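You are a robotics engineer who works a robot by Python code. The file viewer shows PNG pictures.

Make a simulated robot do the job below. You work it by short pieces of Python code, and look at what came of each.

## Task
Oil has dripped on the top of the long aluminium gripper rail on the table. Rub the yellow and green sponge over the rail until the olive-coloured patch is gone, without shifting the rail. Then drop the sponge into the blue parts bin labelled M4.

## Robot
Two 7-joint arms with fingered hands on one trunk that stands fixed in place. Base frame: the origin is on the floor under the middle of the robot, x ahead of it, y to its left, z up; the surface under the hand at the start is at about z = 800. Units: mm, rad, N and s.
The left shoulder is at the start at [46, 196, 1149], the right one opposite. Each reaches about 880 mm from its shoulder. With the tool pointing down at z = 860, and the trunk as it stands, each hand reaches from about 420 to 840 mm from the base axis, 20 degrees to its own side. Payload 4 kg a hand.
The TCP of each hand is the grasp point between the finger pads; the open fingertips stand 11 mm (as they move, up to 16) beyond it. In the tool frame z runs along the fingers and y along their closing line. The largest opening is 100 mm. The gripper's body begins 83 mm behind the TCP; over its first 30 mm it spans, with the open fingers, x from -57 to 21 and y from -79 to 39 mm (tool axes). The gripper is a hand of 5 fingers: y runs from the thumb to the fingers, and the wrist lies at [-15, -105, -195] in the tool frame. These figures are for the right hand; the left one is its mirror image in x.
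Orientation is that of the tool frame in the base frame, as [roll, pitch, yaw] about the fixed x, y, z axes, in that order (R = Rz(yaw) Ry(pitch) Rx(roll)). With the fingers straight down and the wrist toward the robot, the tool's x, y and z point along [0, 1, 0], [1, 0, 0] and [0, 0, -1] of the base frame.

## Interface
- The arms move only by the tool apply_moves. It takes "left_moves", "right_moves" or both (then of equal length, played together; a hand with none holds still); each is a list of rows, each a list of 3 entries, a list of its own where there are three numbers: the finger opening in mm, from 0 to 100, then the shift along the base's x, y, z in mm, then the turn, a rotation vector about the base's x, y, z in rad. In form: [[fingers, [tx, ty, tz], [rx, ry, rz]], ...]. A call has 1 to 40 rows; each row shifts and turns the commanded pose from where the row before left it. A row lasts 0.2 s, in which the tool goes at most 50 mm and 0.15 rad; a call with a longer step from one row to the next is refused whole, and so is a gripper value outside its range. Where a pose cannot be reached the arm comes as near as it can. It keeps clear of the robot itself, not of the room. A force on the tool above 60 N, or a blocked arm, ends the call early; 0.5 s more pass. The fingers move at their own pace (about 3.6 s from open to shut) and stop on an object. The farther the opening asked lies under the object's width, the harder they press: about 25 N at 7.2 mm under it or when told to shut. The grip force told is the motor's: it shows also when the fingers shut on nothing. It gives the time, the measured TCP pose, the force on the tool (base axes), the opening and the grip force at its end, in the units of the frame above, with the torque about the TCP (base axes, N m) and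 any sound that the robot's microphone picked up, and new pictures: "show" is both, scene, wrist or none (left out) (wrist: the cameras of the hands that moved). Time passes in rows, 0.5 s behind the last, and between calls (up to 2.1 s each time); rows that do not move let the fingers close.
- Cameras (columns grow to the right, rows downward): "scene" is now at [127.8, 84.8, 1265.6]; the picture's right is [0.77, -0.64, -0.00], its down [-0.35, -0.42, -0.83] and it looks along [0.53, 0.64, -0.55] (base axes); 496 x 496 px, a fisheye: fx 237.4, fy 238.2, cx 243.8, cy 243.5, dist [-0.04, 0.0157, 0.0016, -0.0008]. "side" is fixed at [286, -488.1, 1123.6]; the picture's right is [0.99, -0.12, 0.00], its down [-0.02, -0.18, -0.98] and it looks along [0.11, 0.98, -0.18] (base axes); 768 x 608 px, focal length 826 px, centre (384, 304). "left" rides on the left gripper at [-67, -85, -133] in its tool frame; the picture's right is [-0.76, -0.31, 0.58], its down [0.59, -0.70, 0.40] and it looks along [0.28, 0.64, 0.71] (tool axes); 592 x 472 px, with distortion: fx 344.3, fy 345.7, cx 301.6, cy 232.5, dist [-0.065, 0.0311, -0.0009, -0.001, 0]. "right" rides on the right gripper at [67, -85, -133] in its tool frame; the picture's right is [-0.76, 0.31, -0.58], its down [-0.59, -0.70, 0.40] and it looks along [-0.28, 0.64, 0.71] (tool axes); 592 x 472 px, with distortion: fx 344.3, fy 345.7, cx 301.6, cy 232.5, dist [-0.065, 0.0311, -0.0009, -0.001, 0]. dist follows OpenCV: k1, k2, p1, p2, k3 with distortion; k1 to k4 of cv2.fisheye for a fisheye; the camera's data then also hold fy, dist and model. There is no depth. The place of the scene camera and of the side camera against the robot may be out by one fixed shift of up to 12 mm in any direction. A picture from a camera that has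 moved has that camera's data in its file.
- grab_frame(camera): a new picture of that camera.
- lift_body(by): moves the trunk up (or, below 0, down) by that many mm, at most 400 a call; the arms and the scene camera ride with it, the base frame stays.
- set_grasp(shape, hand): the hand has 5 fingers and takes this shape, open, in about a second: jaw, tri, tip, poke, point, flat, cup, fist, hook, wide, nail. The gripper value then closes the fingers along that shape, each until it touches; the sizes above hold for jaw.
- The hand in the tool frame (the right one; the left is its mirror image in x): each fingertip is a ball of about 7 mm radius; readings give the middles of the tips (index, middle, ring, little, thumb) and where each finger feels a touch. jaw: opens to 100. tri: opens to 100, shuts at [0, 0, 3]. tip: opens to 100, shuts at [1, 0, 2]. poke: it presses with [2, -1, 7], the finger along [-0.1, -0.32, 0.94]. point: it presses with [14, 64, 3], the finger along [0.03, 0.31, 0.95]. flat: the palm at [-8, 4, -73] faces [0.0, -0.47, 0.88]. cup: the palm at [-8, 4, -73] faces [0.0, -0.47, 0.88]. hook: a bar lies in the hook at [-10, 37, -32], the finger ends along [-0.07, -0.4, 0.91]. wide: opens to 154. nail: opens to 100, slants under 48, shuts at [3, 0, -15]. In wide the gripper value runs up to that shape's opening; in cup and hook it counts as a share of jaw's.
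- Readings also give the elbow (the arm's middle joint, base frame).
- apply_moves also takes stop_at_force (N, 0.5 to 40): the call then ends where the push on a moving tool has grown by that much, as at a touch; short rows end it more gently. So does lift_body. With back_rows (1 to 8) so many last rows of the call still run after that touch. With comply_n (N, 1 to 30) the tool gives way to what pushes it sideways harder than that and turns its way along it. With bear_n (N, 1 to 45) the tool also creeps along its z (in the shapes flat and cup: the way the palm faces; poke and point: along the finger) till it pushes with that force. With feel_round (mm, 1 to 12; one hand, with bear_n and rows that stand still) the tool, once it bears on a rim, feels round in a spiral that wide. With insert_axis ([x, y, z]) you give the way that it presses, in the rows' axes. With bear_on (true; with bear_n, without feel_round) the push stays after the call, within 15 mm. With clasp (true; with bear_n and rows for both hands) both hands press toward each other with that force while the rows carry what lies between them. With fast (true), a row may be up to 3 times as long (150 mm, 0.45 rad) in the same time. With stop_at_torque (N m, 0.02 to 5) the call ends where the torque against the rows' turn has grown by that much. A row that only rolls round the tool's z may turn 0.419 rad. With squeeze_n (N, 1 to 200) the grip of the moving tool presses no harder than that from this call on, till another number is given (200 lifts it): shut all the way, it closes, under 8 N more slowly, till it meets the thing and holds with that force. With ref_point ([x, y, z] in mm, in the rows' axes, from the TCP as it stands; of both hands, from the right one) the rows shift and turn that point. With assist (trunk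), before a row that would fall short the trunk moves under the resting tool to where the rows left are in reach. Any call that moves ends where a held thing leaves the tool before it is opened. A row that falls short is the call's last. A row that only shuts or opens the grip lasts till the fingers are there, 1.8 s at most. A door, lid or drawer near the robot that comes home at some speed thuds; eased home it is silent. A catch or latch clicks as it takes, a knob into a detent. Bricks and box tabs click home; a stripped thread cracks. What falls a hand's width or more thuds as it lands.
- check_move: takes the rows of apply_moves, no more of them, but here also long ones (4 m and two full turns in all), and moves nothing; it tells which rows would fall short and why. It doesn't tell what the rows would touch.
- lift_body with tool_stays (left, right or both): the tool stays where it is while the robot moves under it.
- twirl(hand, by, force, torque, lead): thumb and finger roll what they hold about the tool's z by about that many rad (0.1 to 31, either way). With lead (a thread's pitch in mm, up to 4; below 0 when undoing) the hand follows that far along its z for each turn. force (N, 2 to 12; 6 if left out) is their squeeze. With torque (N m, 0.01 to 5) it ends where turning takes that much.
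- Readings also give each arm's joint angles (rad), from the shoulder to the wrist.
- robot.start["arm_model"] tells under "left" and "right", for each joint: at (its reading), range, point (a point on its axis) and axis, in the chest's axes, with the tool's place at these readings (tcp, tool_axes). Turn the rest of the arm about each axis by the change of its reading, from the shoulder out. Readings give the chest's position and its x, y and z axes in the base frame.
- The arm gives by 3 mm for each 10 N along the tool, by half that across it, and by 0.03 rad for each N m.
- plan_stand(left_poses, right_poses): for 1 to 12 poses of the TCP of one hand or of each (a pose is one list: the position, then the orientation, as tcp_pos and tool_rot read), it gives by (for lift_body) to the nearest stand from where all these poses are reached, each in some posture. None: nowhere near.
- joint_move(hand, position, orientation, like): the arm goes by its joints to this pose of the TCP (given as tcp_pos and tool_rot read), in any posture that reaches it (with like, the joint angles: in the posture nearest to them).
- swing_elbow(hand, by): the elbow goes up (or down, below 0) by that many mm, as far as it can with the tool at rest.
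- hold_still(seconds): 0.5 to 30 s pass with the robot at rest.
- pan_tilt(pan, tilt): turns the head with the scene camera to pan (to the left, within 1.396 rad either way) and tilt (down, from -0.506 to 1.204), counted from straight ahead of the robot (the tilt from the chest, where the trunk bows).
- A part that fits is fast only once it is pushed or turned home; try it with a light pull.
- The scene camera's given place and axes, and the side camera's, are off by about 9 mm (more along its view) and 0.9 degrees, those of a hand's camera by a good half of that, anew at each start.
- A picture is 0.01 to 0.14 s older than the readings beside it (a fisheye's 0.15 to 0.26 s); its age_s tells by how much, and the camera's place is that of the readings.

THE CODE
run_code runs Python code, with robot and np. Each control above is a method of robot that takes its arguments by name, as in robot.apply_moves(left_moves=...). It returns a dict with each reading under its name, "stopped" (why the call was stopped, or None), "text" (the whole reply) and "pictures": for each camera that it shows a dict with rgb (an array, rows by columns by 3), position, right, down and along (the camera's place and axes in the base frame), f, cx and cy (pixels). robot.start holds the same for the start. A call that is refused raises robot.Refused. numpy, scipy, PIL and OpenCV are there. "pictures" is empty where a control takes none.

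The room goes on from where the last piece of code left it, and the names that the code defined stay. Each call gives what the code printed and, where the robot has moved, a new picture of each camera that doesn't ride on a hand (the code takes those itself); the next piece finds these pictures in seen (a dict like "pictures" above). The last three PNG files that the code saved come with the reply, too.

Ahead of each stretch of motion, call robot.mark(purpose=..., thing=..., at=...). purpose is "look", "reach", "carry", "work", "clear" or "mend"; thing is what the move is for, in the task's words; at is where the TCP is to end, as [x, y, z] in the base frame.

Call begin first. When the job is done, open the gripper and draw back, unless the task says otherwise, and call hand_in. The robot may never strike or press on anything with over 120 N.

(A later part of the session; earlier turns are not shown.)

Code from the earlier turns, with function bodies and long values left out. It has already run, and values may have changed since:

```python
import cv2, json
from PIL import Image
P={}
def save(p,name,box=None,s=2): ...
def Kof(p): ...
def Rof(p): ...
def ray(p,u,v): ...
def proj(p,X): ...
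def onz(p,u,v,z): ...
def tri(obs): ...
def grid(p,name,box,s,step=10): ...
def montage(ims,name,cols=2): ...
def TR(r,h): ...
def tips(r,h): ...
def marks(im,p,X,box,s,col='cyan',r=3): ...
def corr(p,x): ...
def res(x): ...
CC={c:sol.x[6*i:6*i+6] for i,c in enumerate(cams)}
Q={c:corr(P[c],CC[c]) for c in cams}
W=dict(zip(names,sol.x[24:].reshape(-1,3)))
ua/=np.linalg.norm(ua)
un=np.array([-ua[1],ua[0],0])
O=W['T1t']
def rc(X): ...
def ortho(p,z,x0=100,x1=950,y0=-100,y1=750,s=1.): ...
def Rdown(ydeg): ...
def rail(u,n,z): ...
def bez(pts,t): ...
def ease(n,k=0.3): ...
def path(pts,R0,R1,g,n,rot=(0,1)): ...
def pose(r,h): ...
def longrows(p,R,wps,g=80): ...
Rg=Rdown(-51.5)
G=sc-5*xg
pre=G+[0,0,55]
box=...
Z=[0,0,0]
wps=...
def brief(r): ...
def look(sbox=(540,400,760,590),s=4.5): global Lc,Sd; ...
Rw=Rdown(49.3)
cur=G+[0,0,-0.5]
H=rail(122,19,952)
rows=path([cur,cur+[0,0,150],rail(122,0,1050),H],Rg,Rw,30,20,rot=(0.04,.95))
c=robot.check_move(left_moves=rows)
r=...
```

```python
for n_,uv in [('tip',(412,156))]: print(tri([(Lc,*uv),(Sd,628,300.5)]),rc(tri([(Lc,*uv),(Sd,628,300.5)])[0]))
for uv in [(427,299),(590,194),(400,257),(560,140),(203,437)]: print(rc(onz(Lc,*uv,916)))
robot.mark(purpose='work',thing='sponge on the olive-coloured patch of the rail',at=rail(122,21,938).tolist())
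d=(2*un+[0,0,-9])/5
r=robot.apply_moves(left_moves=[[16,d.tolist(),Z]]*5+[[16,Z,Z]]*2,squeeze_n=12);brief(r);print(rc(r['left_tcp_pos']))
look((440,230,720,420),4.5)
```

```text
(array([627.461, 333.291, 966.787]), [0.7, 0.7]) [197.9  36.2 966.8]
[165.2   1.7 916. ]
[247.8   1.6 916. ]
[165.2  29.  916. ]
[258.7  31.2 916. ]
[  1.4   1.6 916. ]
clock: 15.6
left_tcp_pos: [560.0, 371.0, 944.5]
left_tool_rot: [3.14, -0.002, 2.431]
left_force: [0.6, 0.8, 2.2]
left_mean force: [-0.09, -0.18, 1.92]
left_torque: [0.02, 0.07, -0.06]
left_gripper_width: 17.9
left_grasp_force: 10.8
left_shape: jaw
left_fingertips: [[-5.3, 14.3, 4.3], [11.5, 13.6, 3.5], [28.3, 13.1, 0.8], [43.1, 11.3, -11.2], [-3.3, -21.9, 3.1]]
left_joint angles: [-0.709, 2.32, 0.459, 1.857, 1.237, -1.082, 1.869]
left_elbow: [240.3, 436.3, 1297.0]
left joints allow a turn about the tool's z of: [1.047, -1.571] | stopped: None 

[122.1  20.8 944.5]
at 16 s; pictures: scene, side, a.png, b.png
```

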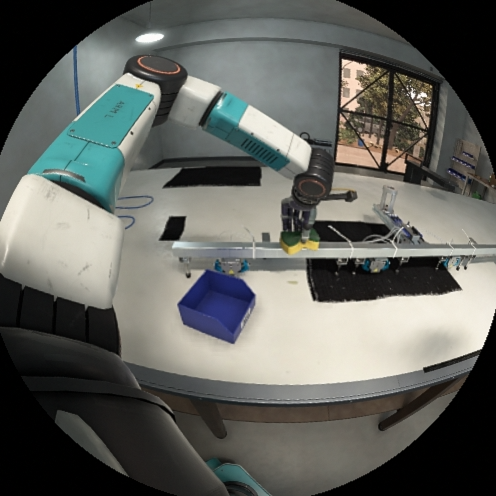

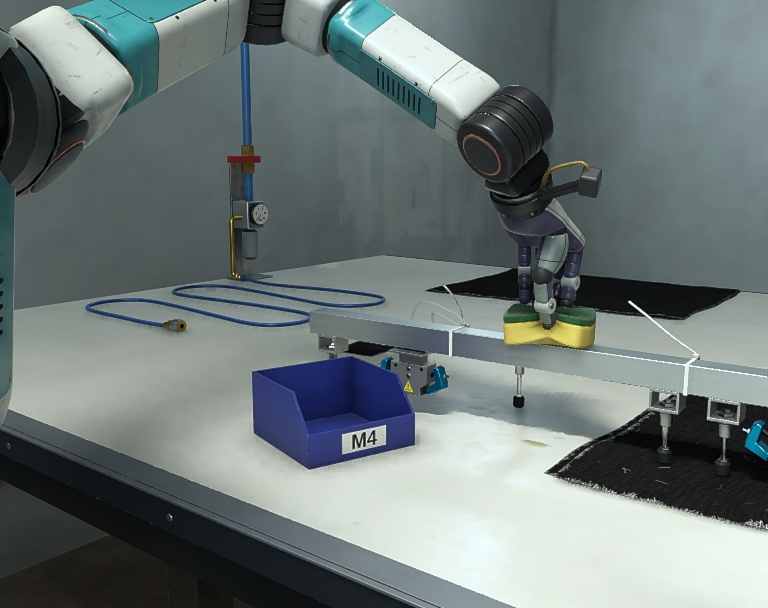

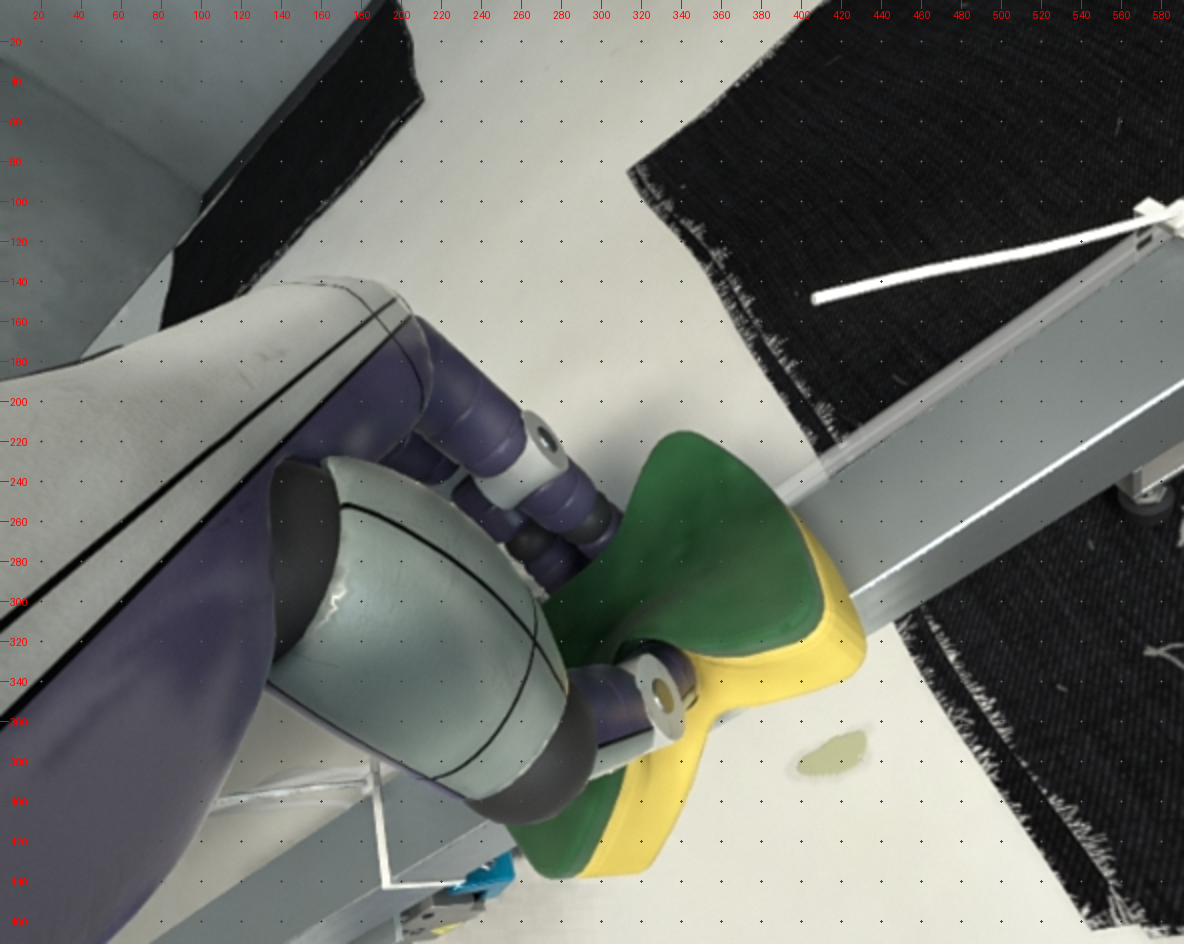

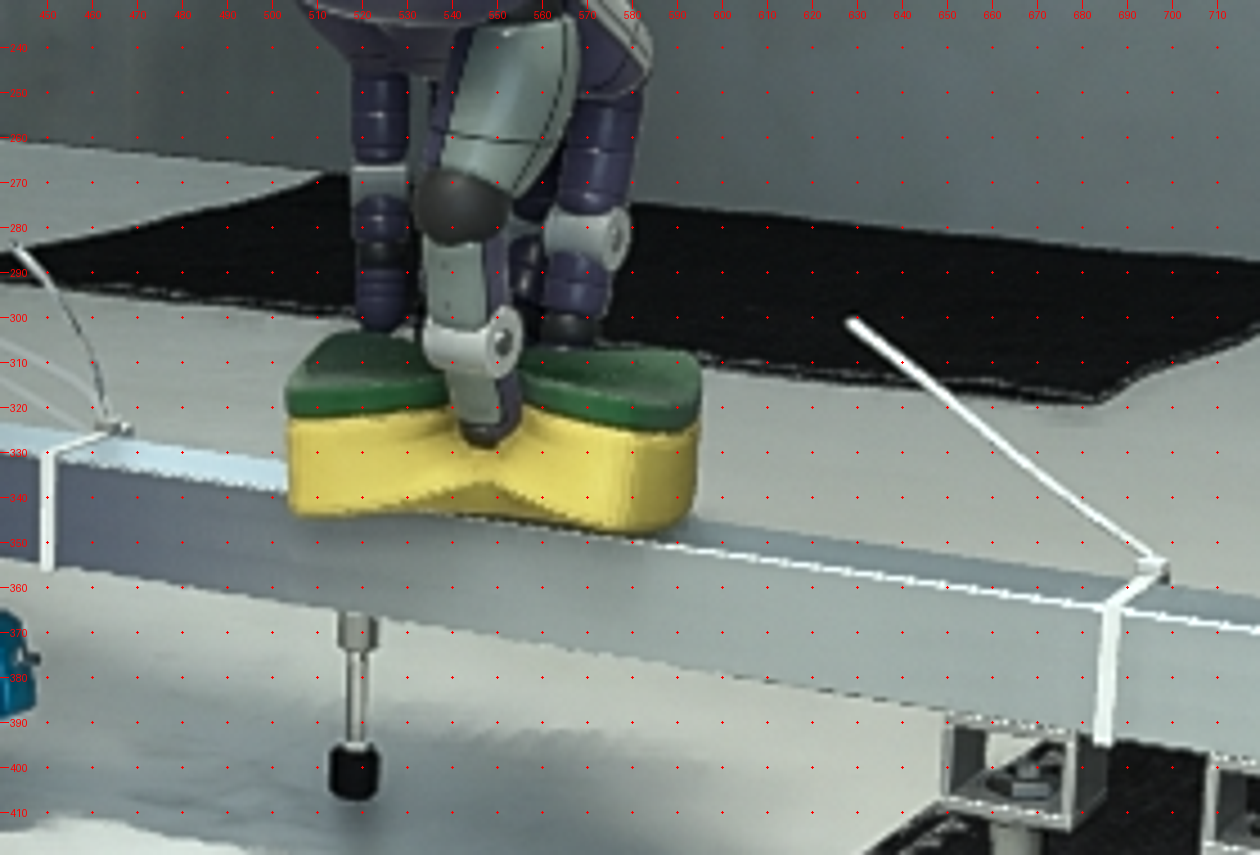

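```python
def strokes(us,g=16,step=16):
    rows=[]
    for a,b in zip(us[:-1],us[1:]):
        n=max(3,int(np.ceil(abs(b-a)/step)));e=(1-np.cos(np.linspace(0,np.pi,n+1)))/2
        rows+=[[g,(ua*(b-a)*de).tolist(),Z] for de in np.diff(e)]
    return rows
robot.mark(purpose='work',thing='rub the sponge over the olive-coloured patch on the rail',at=rail(68,21,940).tolist())
r=robot.apply_moves(left_moves=[[16,Z,Z]]*2+strokes([122,158,68]),bear_n=5);brief(r);print(rc(r['left_tcp_pos']))
look((440,230,720,420),4.5)
```

```text
clock: 18.3
left_tcp_pos: [519.1, 404.2, 940.8]
left_tool_rot: [3.141, 0.001, 2.426]
left_force: [0.3, -0.5, 2.3]
left_torque: [-0.03, 0.04, 0.01]
left_gripper_width: 19.2
left_grasp_force: 10.2
left_shape: jaw
left_fingertips: [[-5.8, 14.5, 4.2], [11.2, 13.1, 3.8], [28.4, 9.9, 2.0], [43.2, 9.3, -12.0], [-2.8, -26.3, 4.0]]
left_joint angles: [-0.586, 2.171, 0.353, 1.97, 1.147, -1.101, 1.845]
left_elbow: [196.0, 473.8, 1290.9]
left joints allow a turn about the tool's z of: [3.84, -1.92] | stopped: None 

[ 69.5  19.3 940.8]
at 18 s; pictures: scene, side, a.png, b.png
```

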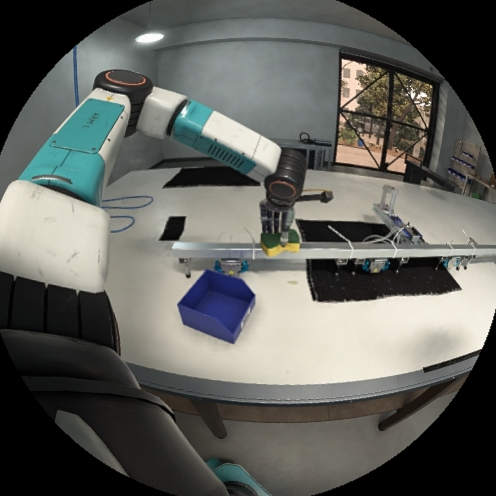

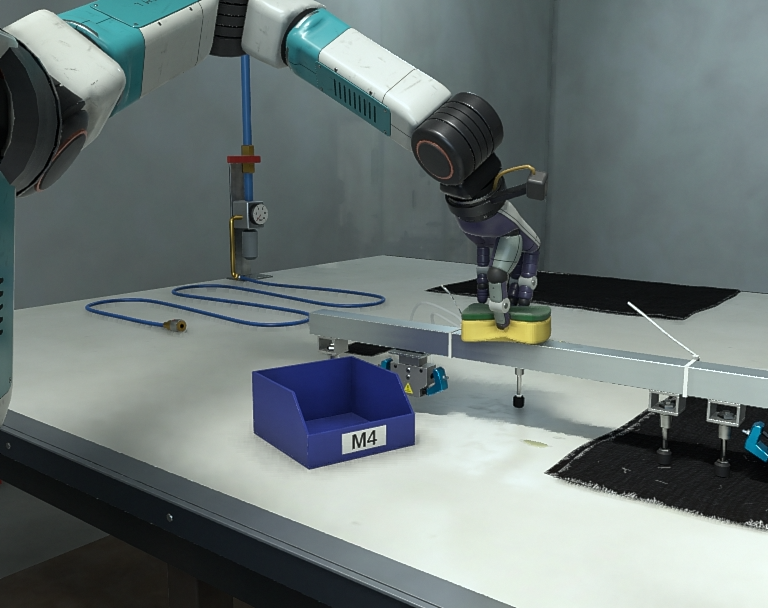

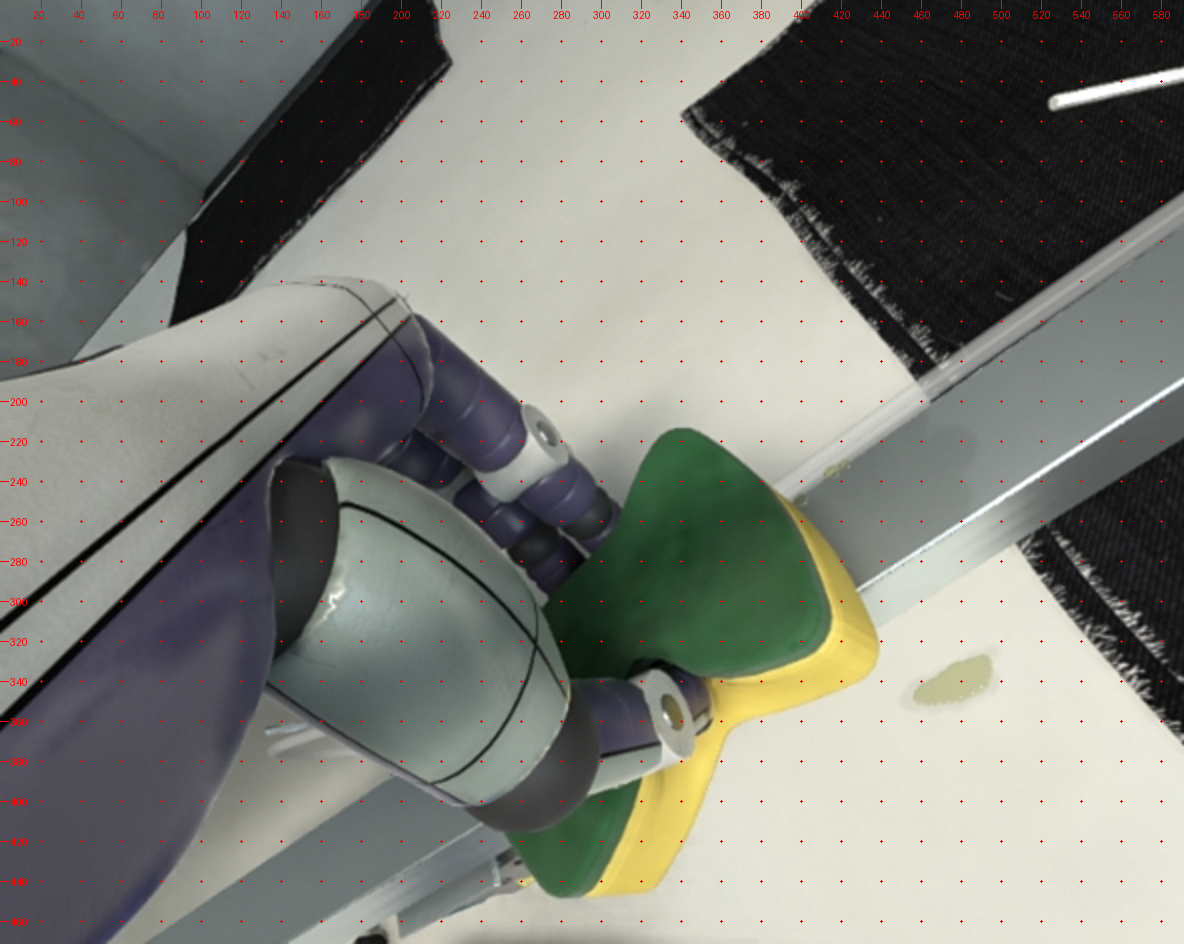

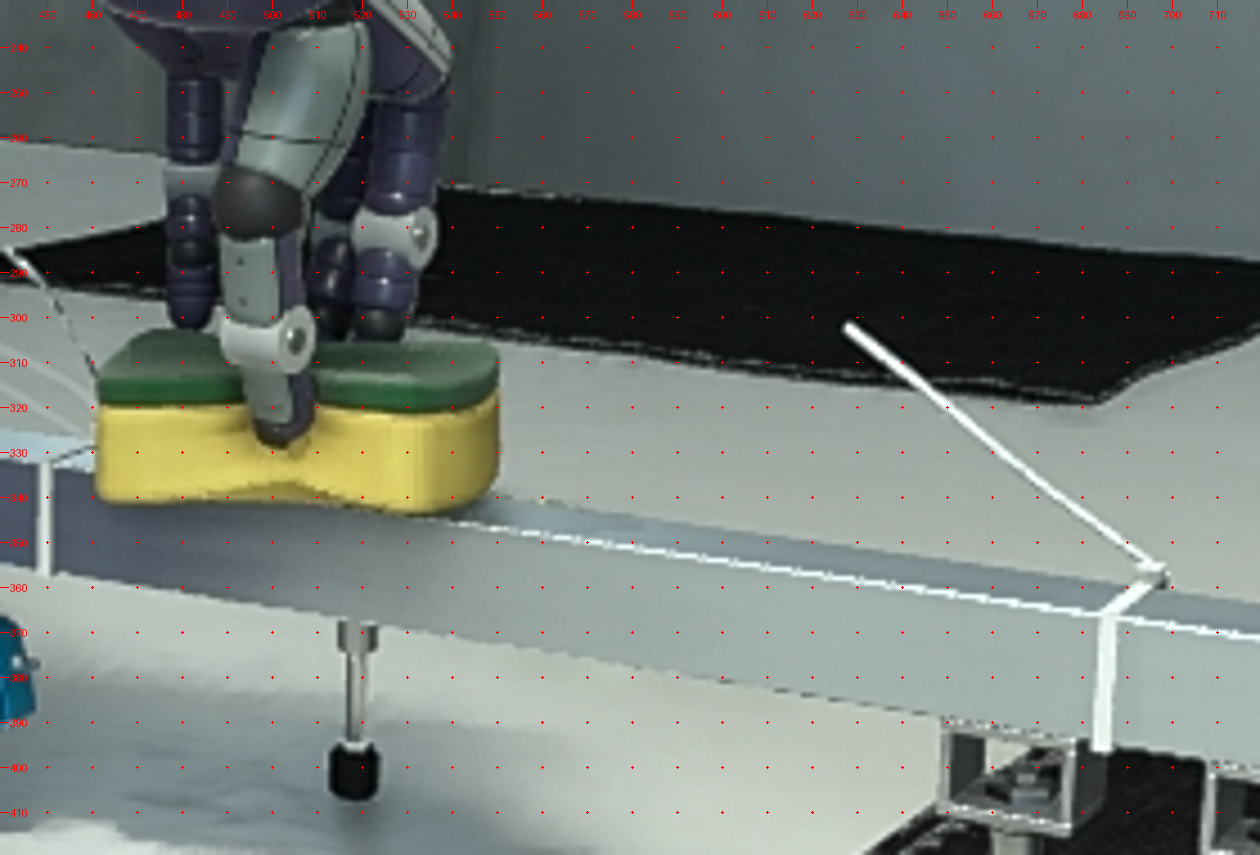

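```python
def shift(pa,pb,bx,m=6,k=6):
    a=cv2.cvtColor(np.asarray(pa['rgb']).astype(np.uint8),cv2.COLOR_RGB2GRAY).astype(np.float32);b=cv2.cvtColor(np.asarray(pb['rgb']).astype(np.uint8),cv2.COLOR_RGB2GRAY).astype(np.float32)
    t=cv2.resize(a[bx[1]:bx[3],bx[0]:bx[2]],None,fx=k,fy=k,interpolation=cv2.INTER_CUBIC);s=cv2.resize(b[bx[1]-m:bx[3]+m,bx[0]-m:bx[2]+m],None,fx=k,fy=k,interpolation=cv2.INTER_CUBIC)
    R=cv2.matchTemplate(s,t,cv2.TM_CCOEFF_NORMED);_,v,_,l=cv2.minMaxLoc(R);return round(l[0]/k-m,2),round(l[1]/k-m,2),round(v,2)
BX={'end':(303,305,350,352),'foot_back':(508,388,530,412),'bracket':(648,385,690,418),'foot2':(652,440,678,470),'foot3':(710,450,738,480),'T2':(678,350,704,398),'blue':(740,416,760,462),'gripper':(385,350,450,390),'bin':(335,420,392,458),'plug':(160,312,192,338)}
def railcheck():
    for k,b in BX.items(): print(k,shift(P['side'],Sd,b))
railcheck()
montage([grid(P['side'],None,(290,280,768,490),2.8,20),grid(Sd,None,(290,280,768,490),2.8,20)],'b.png',1)
grid(Lc,'a.png',(370,180,520,320),7)
for uv in [(418,234),(400,249),(432,294),(590,190),(485,230)]: print(rc(onz(Lc,*uv,915)))
```

```text
end (-0.17, 0.5, 0.86)
foot_back (0.0, 0.17, 0.96)
bracket (-0.33, 1.17, 0.91)
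foot2 (-0.33, 0.83, 0.62)
foot3 (-0.5, 1.17, 0.76)
T2 (-0.33, 1.67, 0.89)
blue (-0.17, 1.5, 0.92)
gripper (-0.33, 1.17, 0.94)
bin (0.0, 0.0, 1.0)
plug (0.0, 0.0, 1.0)
[126.3  31.  915. ]
[114.8  29.9 915. ]
[115.6   1.2 915. ]
[191.2   1.5 915. ]
[151.2  12.7 915. ]
at 18 s; pictures: b.png, a.png
```

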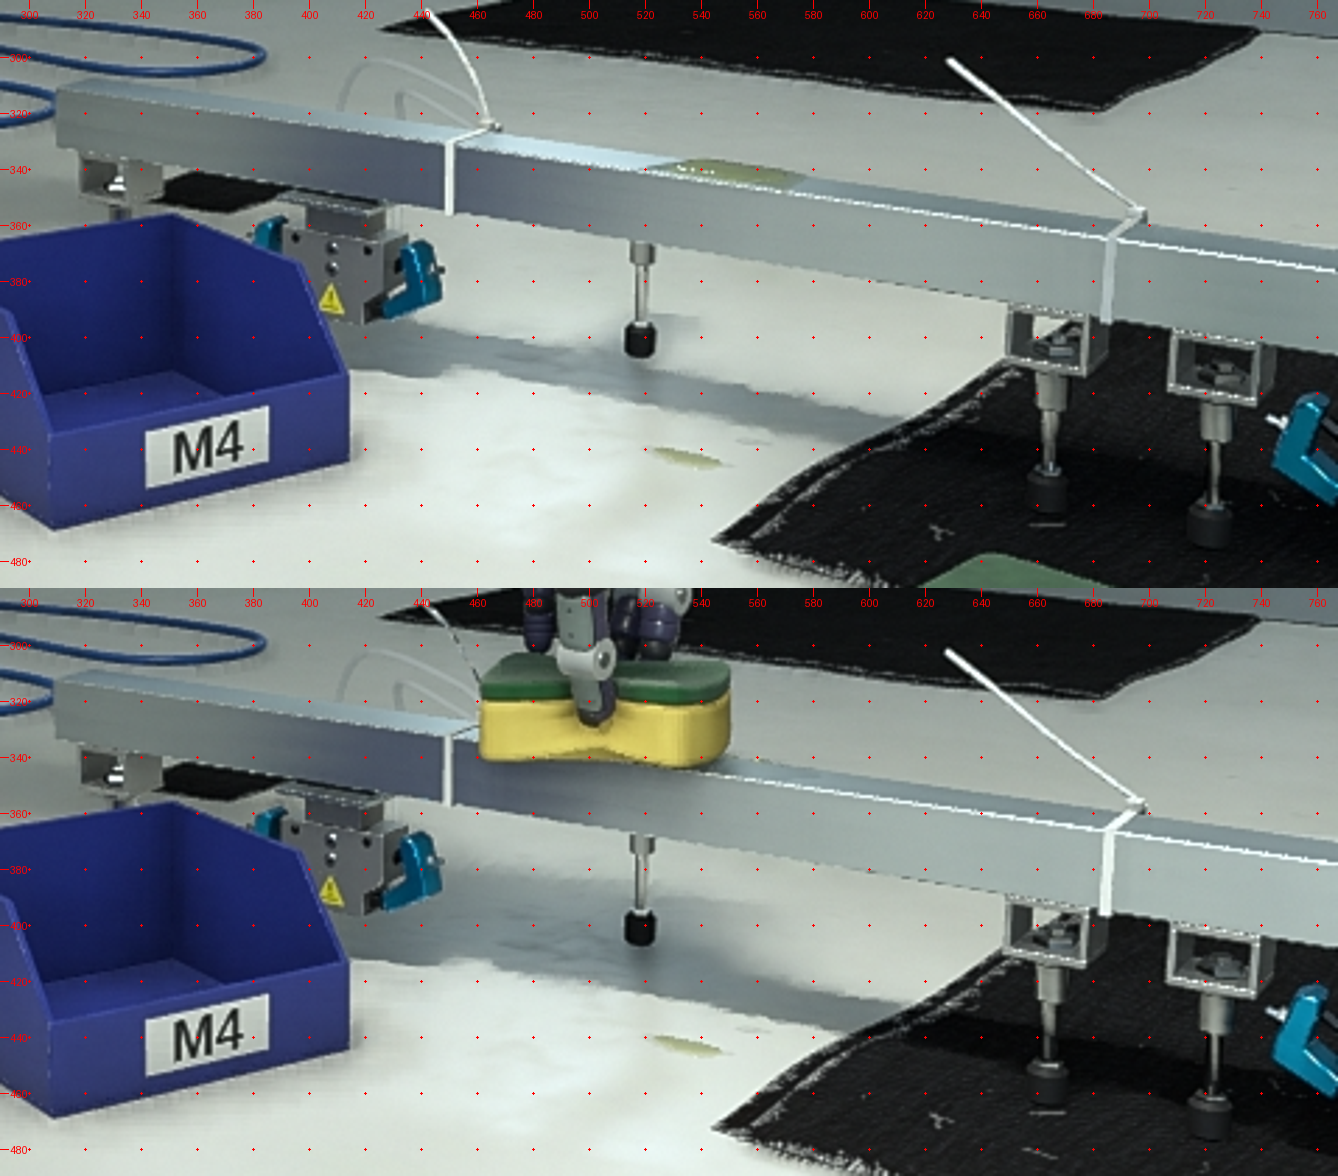

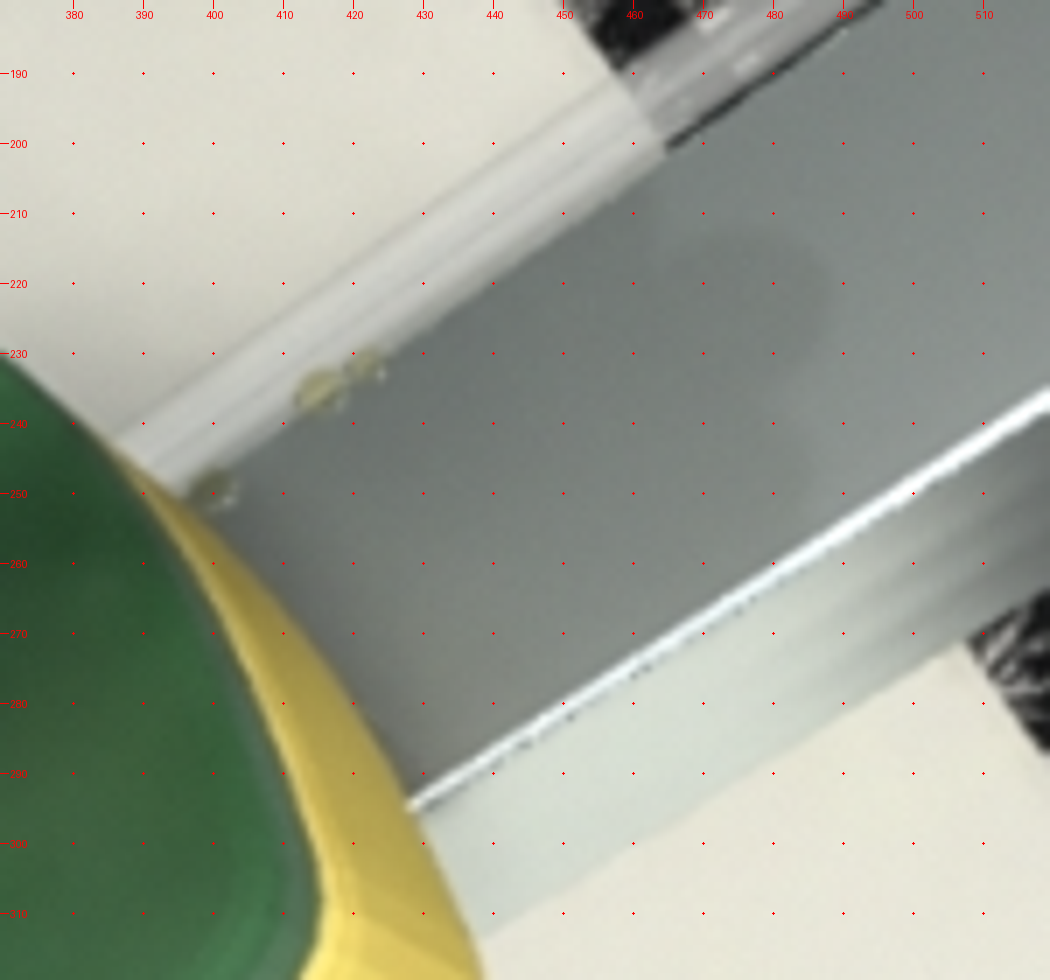

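```python
rows=strokes([68,156,66])
for i in range(3): rows[i][1]=(np.array(rows[i][1])+un*7/3).tolist()
robot.mark(purpose='work',thing='rub the sponge over the olive-coloured patch on the rail',at=rail(66,27,940).tolist())
r=robot.apply_moves(left_moves=rows,bear_n=5);brief(r);print(rc(r['left_tcp_pos']))
look((440,230,720,420),4.5);railcheck()
grid(Lc,'c.png',(370,180,520,340),6)
```

```text
clock: 21.2
left_tcp_pos: [522.4, 409.3, 939.9]
left_tool_rot: [3.141, 0.004, 2.428]
left_force: [1.0, -1.1, 4.1]
left_torque: [-0.06, 0.05, 0.04]
left_gripper_width: 17.3
left_grasp_force: 4.2
left_shape: jaw
left_fingertips: [[-5.8, 14.5, 4.2], [10.7, 12.9, 5.1], [27.4, 10.7, 1.0], [43.5, 8.4, -11.7], [-4.6, -26.7, 3.1]]
left_joint angles: [-0.593, 2.166, 0.353, 1.951, 1.145, -1.087, 1.831]
left_elbow: [193.4, 473.1, 1287.1]
left joints allow a turn about the tool's z of: [3.84, -2.094] | stopped: None 

[ 68.6  25.3 939.9]
end (-0.17, 0.5, 0.84)
foot_back (0.0, 0.17, 0.96)
bracket (-0.33, 1.0, 0.92)
foot2 (-0.17, 1.0, 0.63)
foot3 (-0.33, 1.17, 0.76)
T2 (-0.33, 1.67, 0.89)
blue (-0.17, 1.5, 0.92)
gripper (-0.17, 1.17, 0.94)
bin (0.0, 0.0, 1.0)
plug (0.0, 0.0, 1.0)
at 21 s; pictures: scene, side, a.png, b.png, c.png
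```

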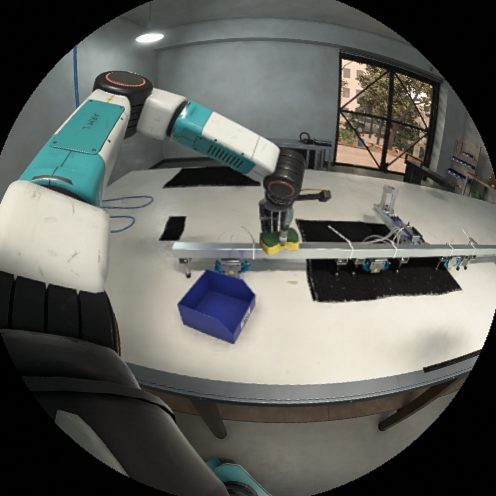

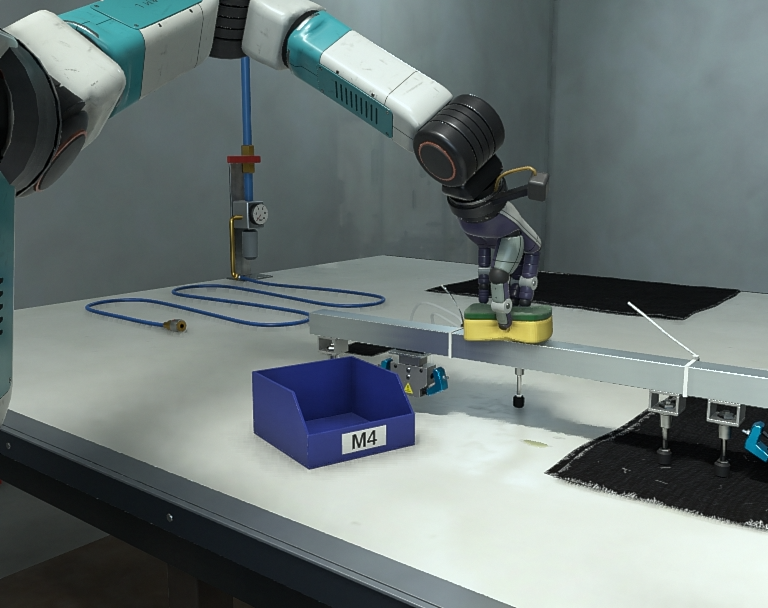

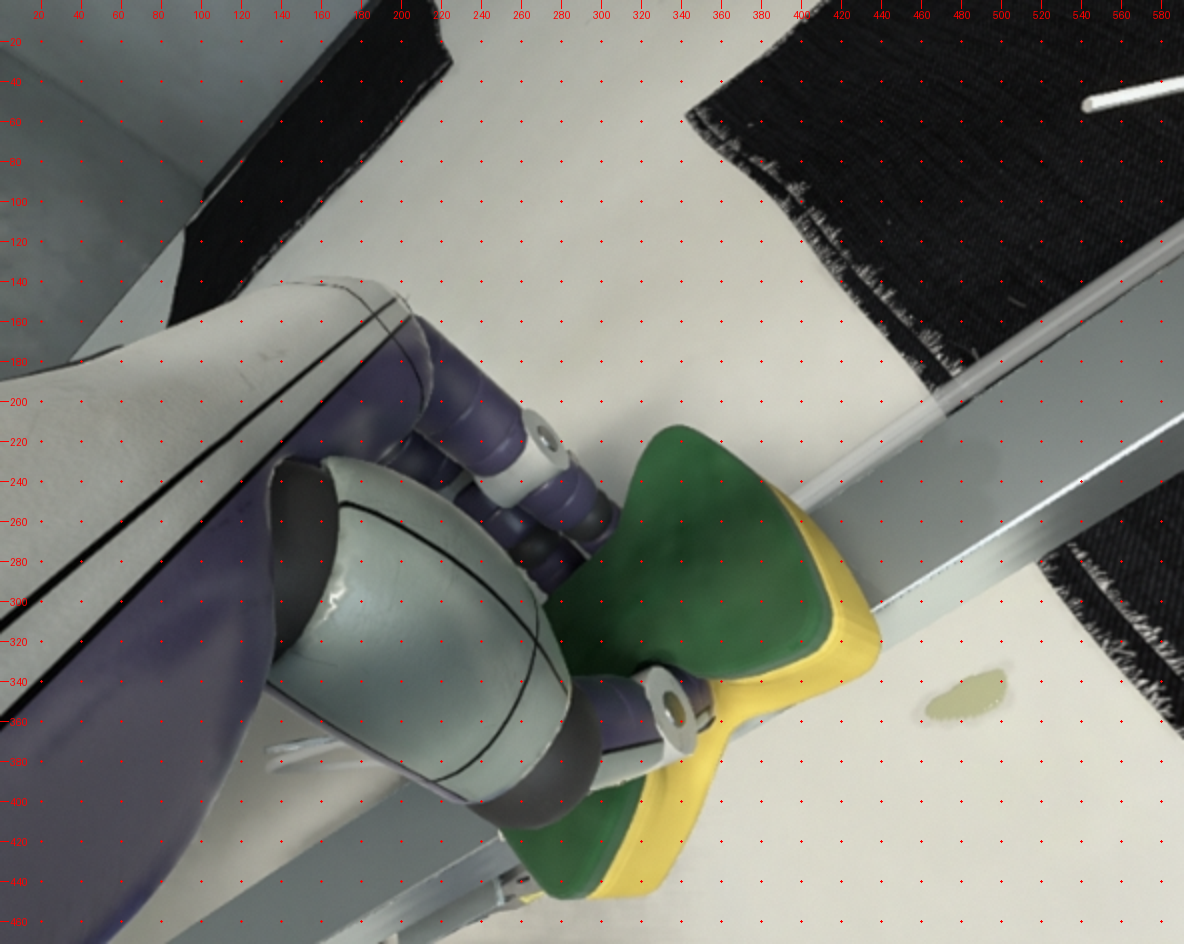

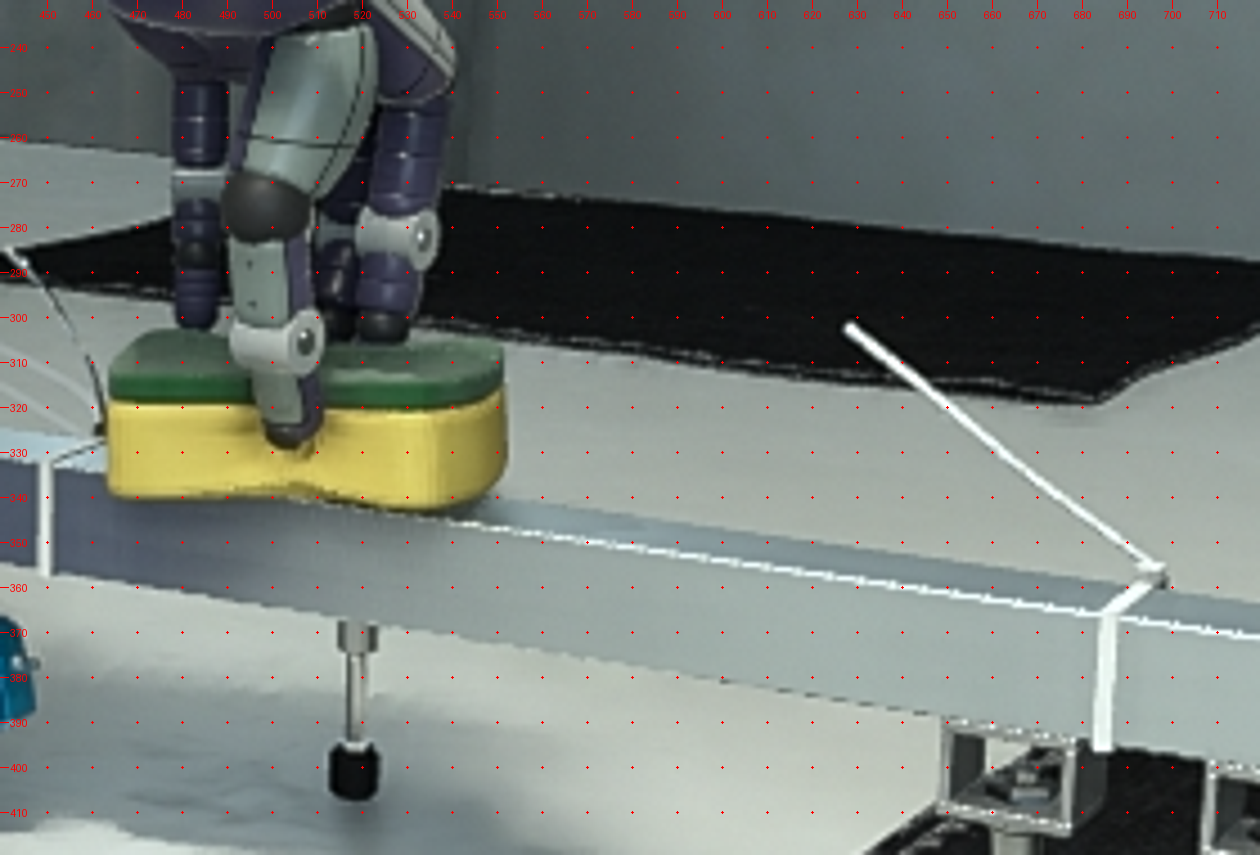

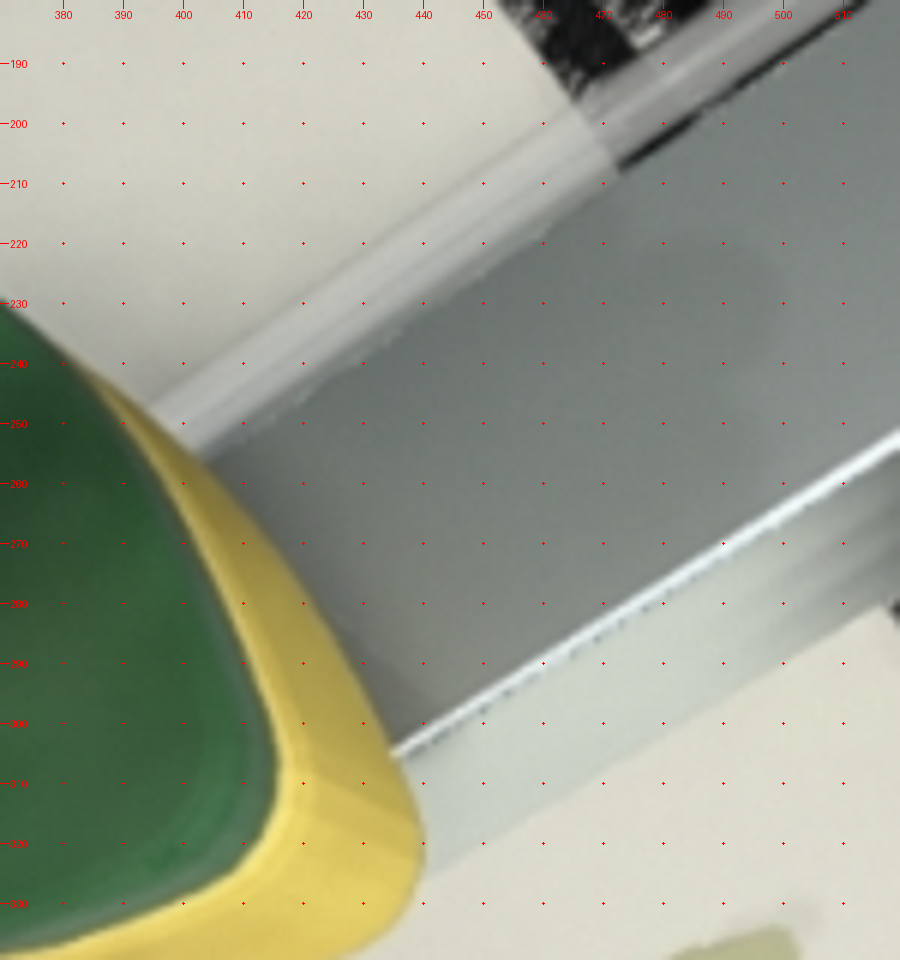

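```python
p0,R0=pose(r,'left')
M=rail(28,-12,990);RM=Rdown(42)
rows=path([p0,p0+[0,0,38],M],R0,RM,16,6,rot=(.3,1))
c=robot.check_move(left_moves=rows);print(c['text'])
if 'fall short' not in c['text']:
    robot.mark(purpose='carry',thing='sponge to the blue parts bin M4',at=[312,392,850])
    r=robot.apply_moves(left_moves=rows);brief(r);print(rc(r['left_tcp_pos']))
    look((440,280,720,400),4.5);railcheck()
    uv=proj(Lc,[rail(u,n,916) for u in (60,170) for n in (-5,37)]);print(uv)
    bx=(int(uv[:,0].min()),int(uv[:,1].min()),min(592,int(uv[:,0].max())),int(uv[:,1].max()))
    marks(grid(Lc,None,bx,6,20),Lc,[rail(u,n,916) for u in (86,149) for n in (1,32)],bx,6).save('c.png')
```

```text
every row is in reach
left fingertips at the last pose, as now bent (base frame): [[481.0, 416.0, 983.0], [468.0, 428.0, 982.0], [454.0, 438.0, 986.0], [443.0, 448.0, 999.0], [448.0, 390.0, 983.0]]
clock: 22.9
left_tcp_pos: [466.5, 409.6, 986.8]
left_tool_rot: [3.14, -0.002, 2.305]
left_force: [-0.8, -0.6, 0.3]
left_torque: [0.02, -0.04, -0.02]
left_gripper_width: 15.9
left_grasp_force: 1.9
left_shape: jaw
left_fingertips: [[-5.8, 14.5, 4.2], [10.7, 12.9, 5.1], [27.4, 10.7, 1.0], [43.5, 8.4, -11.7], [-2.0, -27.5, 4.5]]
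left_joint angles: [-0.222, 1.972, 0.201, 2.155, 1.141, -1.21, 1.616]
left_elbow: [118.3, 509.3, 1272.7]
left joints allow a turn about the tool's z of: [4.014, -2.094] | stopped: None 

[ 26.1 -10.9 986.8]
end (0.0, 0.0, 0.98)
foot_back (0.0, 0.0, 0.98)
bracket (0.0, 0.0, 0.98)
foot2 (0.0, 0.0, 0.95)
foot3 (0.0, 0.0, 0.96)
T2 (0.0, 0.0, 0.94)
blue (0.0, 0.0, 0.96)
gripper (0.0, 0.0, 0.97)
bin (0.0, 0.0, 1.0)
plug (0.0, 0.0, 0.99)
[[408.863 289.098]
 [372.118 244.637]
 [558.442 160.67 ]
 [499.809 128.616]]
at 23 s; pictures: scene, side, a.png, b.png, c.png
```

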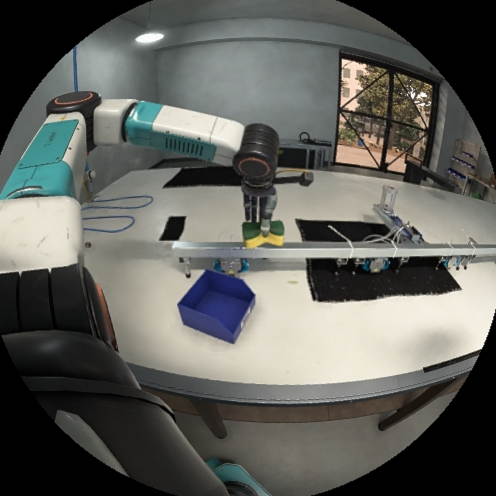

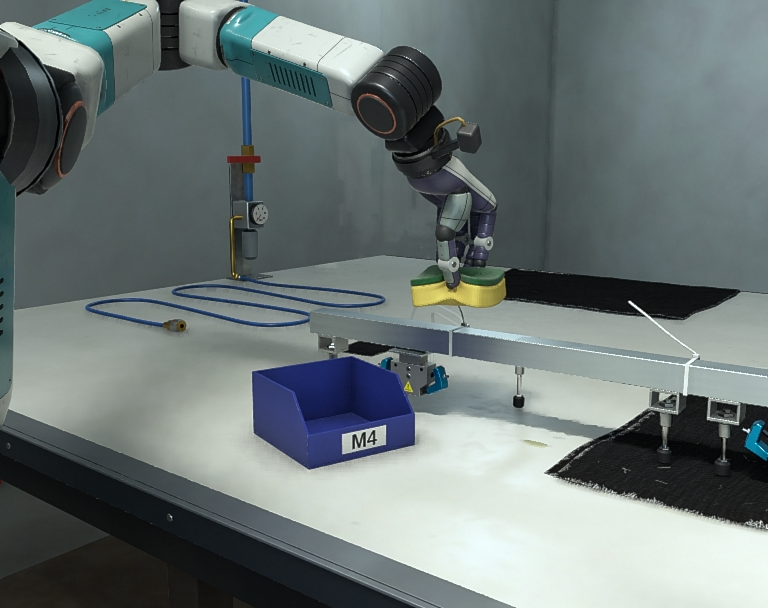

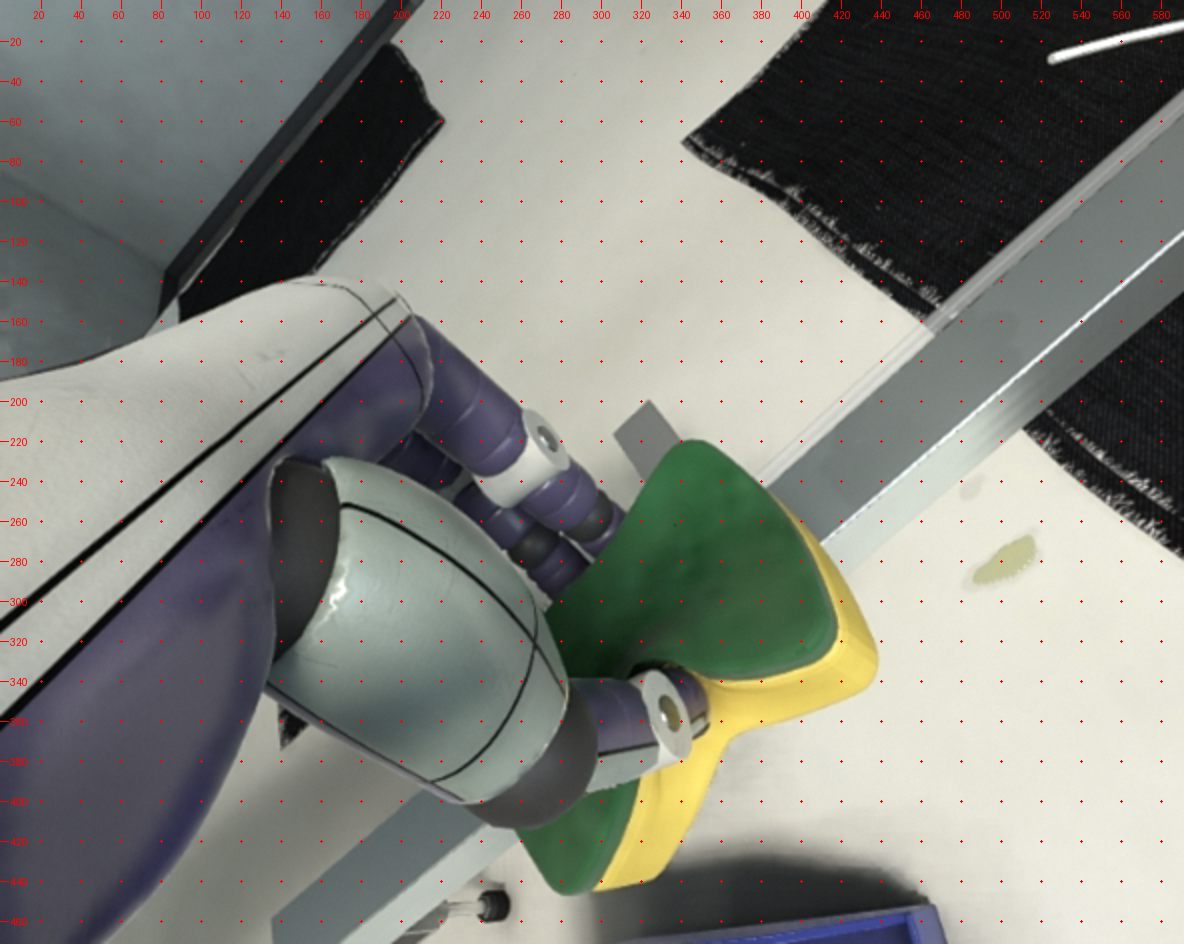

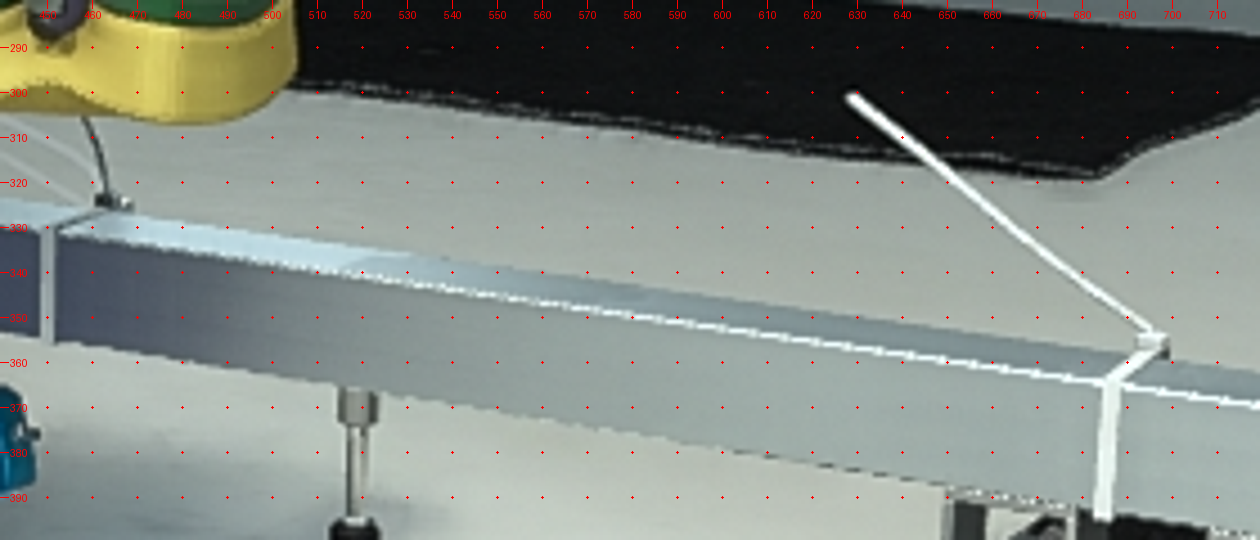

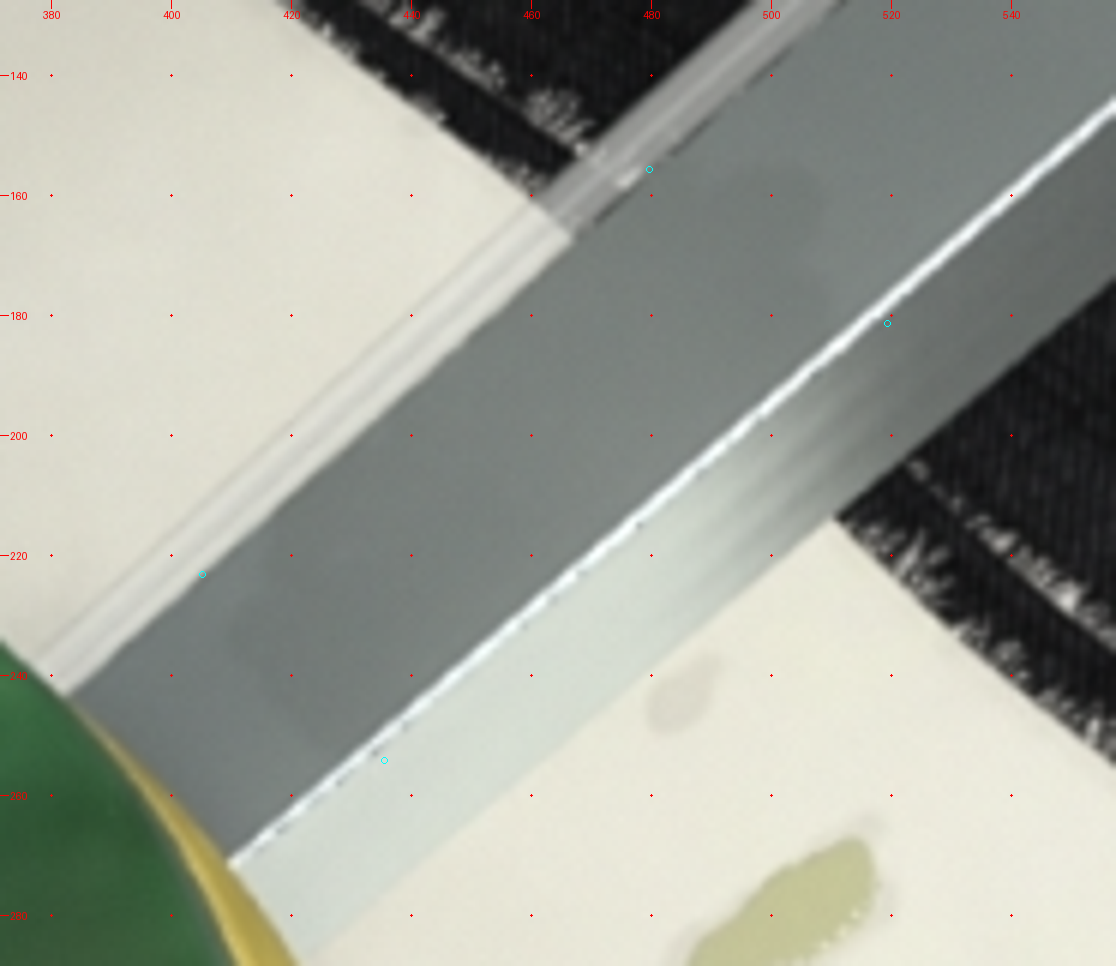

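```python
def rortho(p,z,u0=40,u1=200,n0=-30,n1=60,s=4.2):
    us=np.arange(u0,u1,1/s);ns=np.arange(n1,n0,-1/s)
    N,U=np.meshgrid(ns,us,indexing='ij');X=O+U.reshape(-1,1)*ua+N.reshape(-1,1)*un;X[:,2]=z
    uv=proj(p,X).reshape(len(ns),len(us),2).astype(np.float32)
    return Image.fromarray(cv2.remap(np.asarray(p['rgb']).astype(np.uint8),uv[...,0],uv[...,1],cv2.INTER_CUBIC))
montage([rortho(Q['left'],916),rortho(Lc,916),rortho(Q['left'],801),rortho(Lc,801),rortho(Q['side'],801),rortho(Sd,801)],'a.png')
def col(p,X):
    u,v=proj(p,X)[0].round().astype(int);return np.asarray(p['rgb'])[v-1:v+2,u-1:u+2].reshape(-1,3).mean(0).round()
for u in range(70,175,10): print(u,col(Q['left'],rail(u,16,916)),col(Lc,rail(u,8,916)),col(Lc,rail(u,17,916)),col(Lc,rail(u,28,916)))
for uv in [(486,291),(514,268),(500,274),(506,287),(485,243)]: print(rc(onz(Lc,*uv,801)))
print(col(Q['left'],W['drip']),col(Q['left'],W['drip']-20*un))
```

```text
70 [ 98. 103. 102.] [116. 122. 121.] [110. 118. 115.] [111. 119. 117.]
80 [ 97. 103. 101.] [122. 131. 127.] [117. 124. 122.] [116. 124. 122.]
90 [89. 94. 86.] [119. 126. 122.] [116. 123. 120.] [119. 126. 124.]
100 [91. 95. 73.] [123. 130. 126.] [119. 125. 122.] [116. 123. 119.]
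110 [90. 92. 66.] [125. 131. 128.] [121. 127. 124.] [119. 126. 122.]
120 [90. 93. 66.] [127. 134. 130.] [124. 131. 127.] [122. 129. 125.]
130 [90. 92. 65.] [127. 134. 130.] [123. 130. 126.] [122. 128. 124.]
140 [89. 91. 66.] [122. 129. 125.] [121. 128. 124.] [119. 126. 122.]
150 [89. 94. 90.] [124. 131. 128.] [117. 123. 120.] [116. 123. 119.]
160 [91. 97. 95.] [123. 130. 127.] [121. 128. 125.] [119. 126. 122.]
170 [91. 98. 95.] [121. 128. 125.] [118. 125. 122.] [115. 122. 120.]
[ 98.8   1.5 801. ]
[128.2   1.6 801. ]
[116.9   5.1 801. ]
[112.4  -6.1 801. ]
[128.1  34.3 801. ]
[159. 159. 123.] [198. 197. 183.]
at 23 s; pictures: a.png
```

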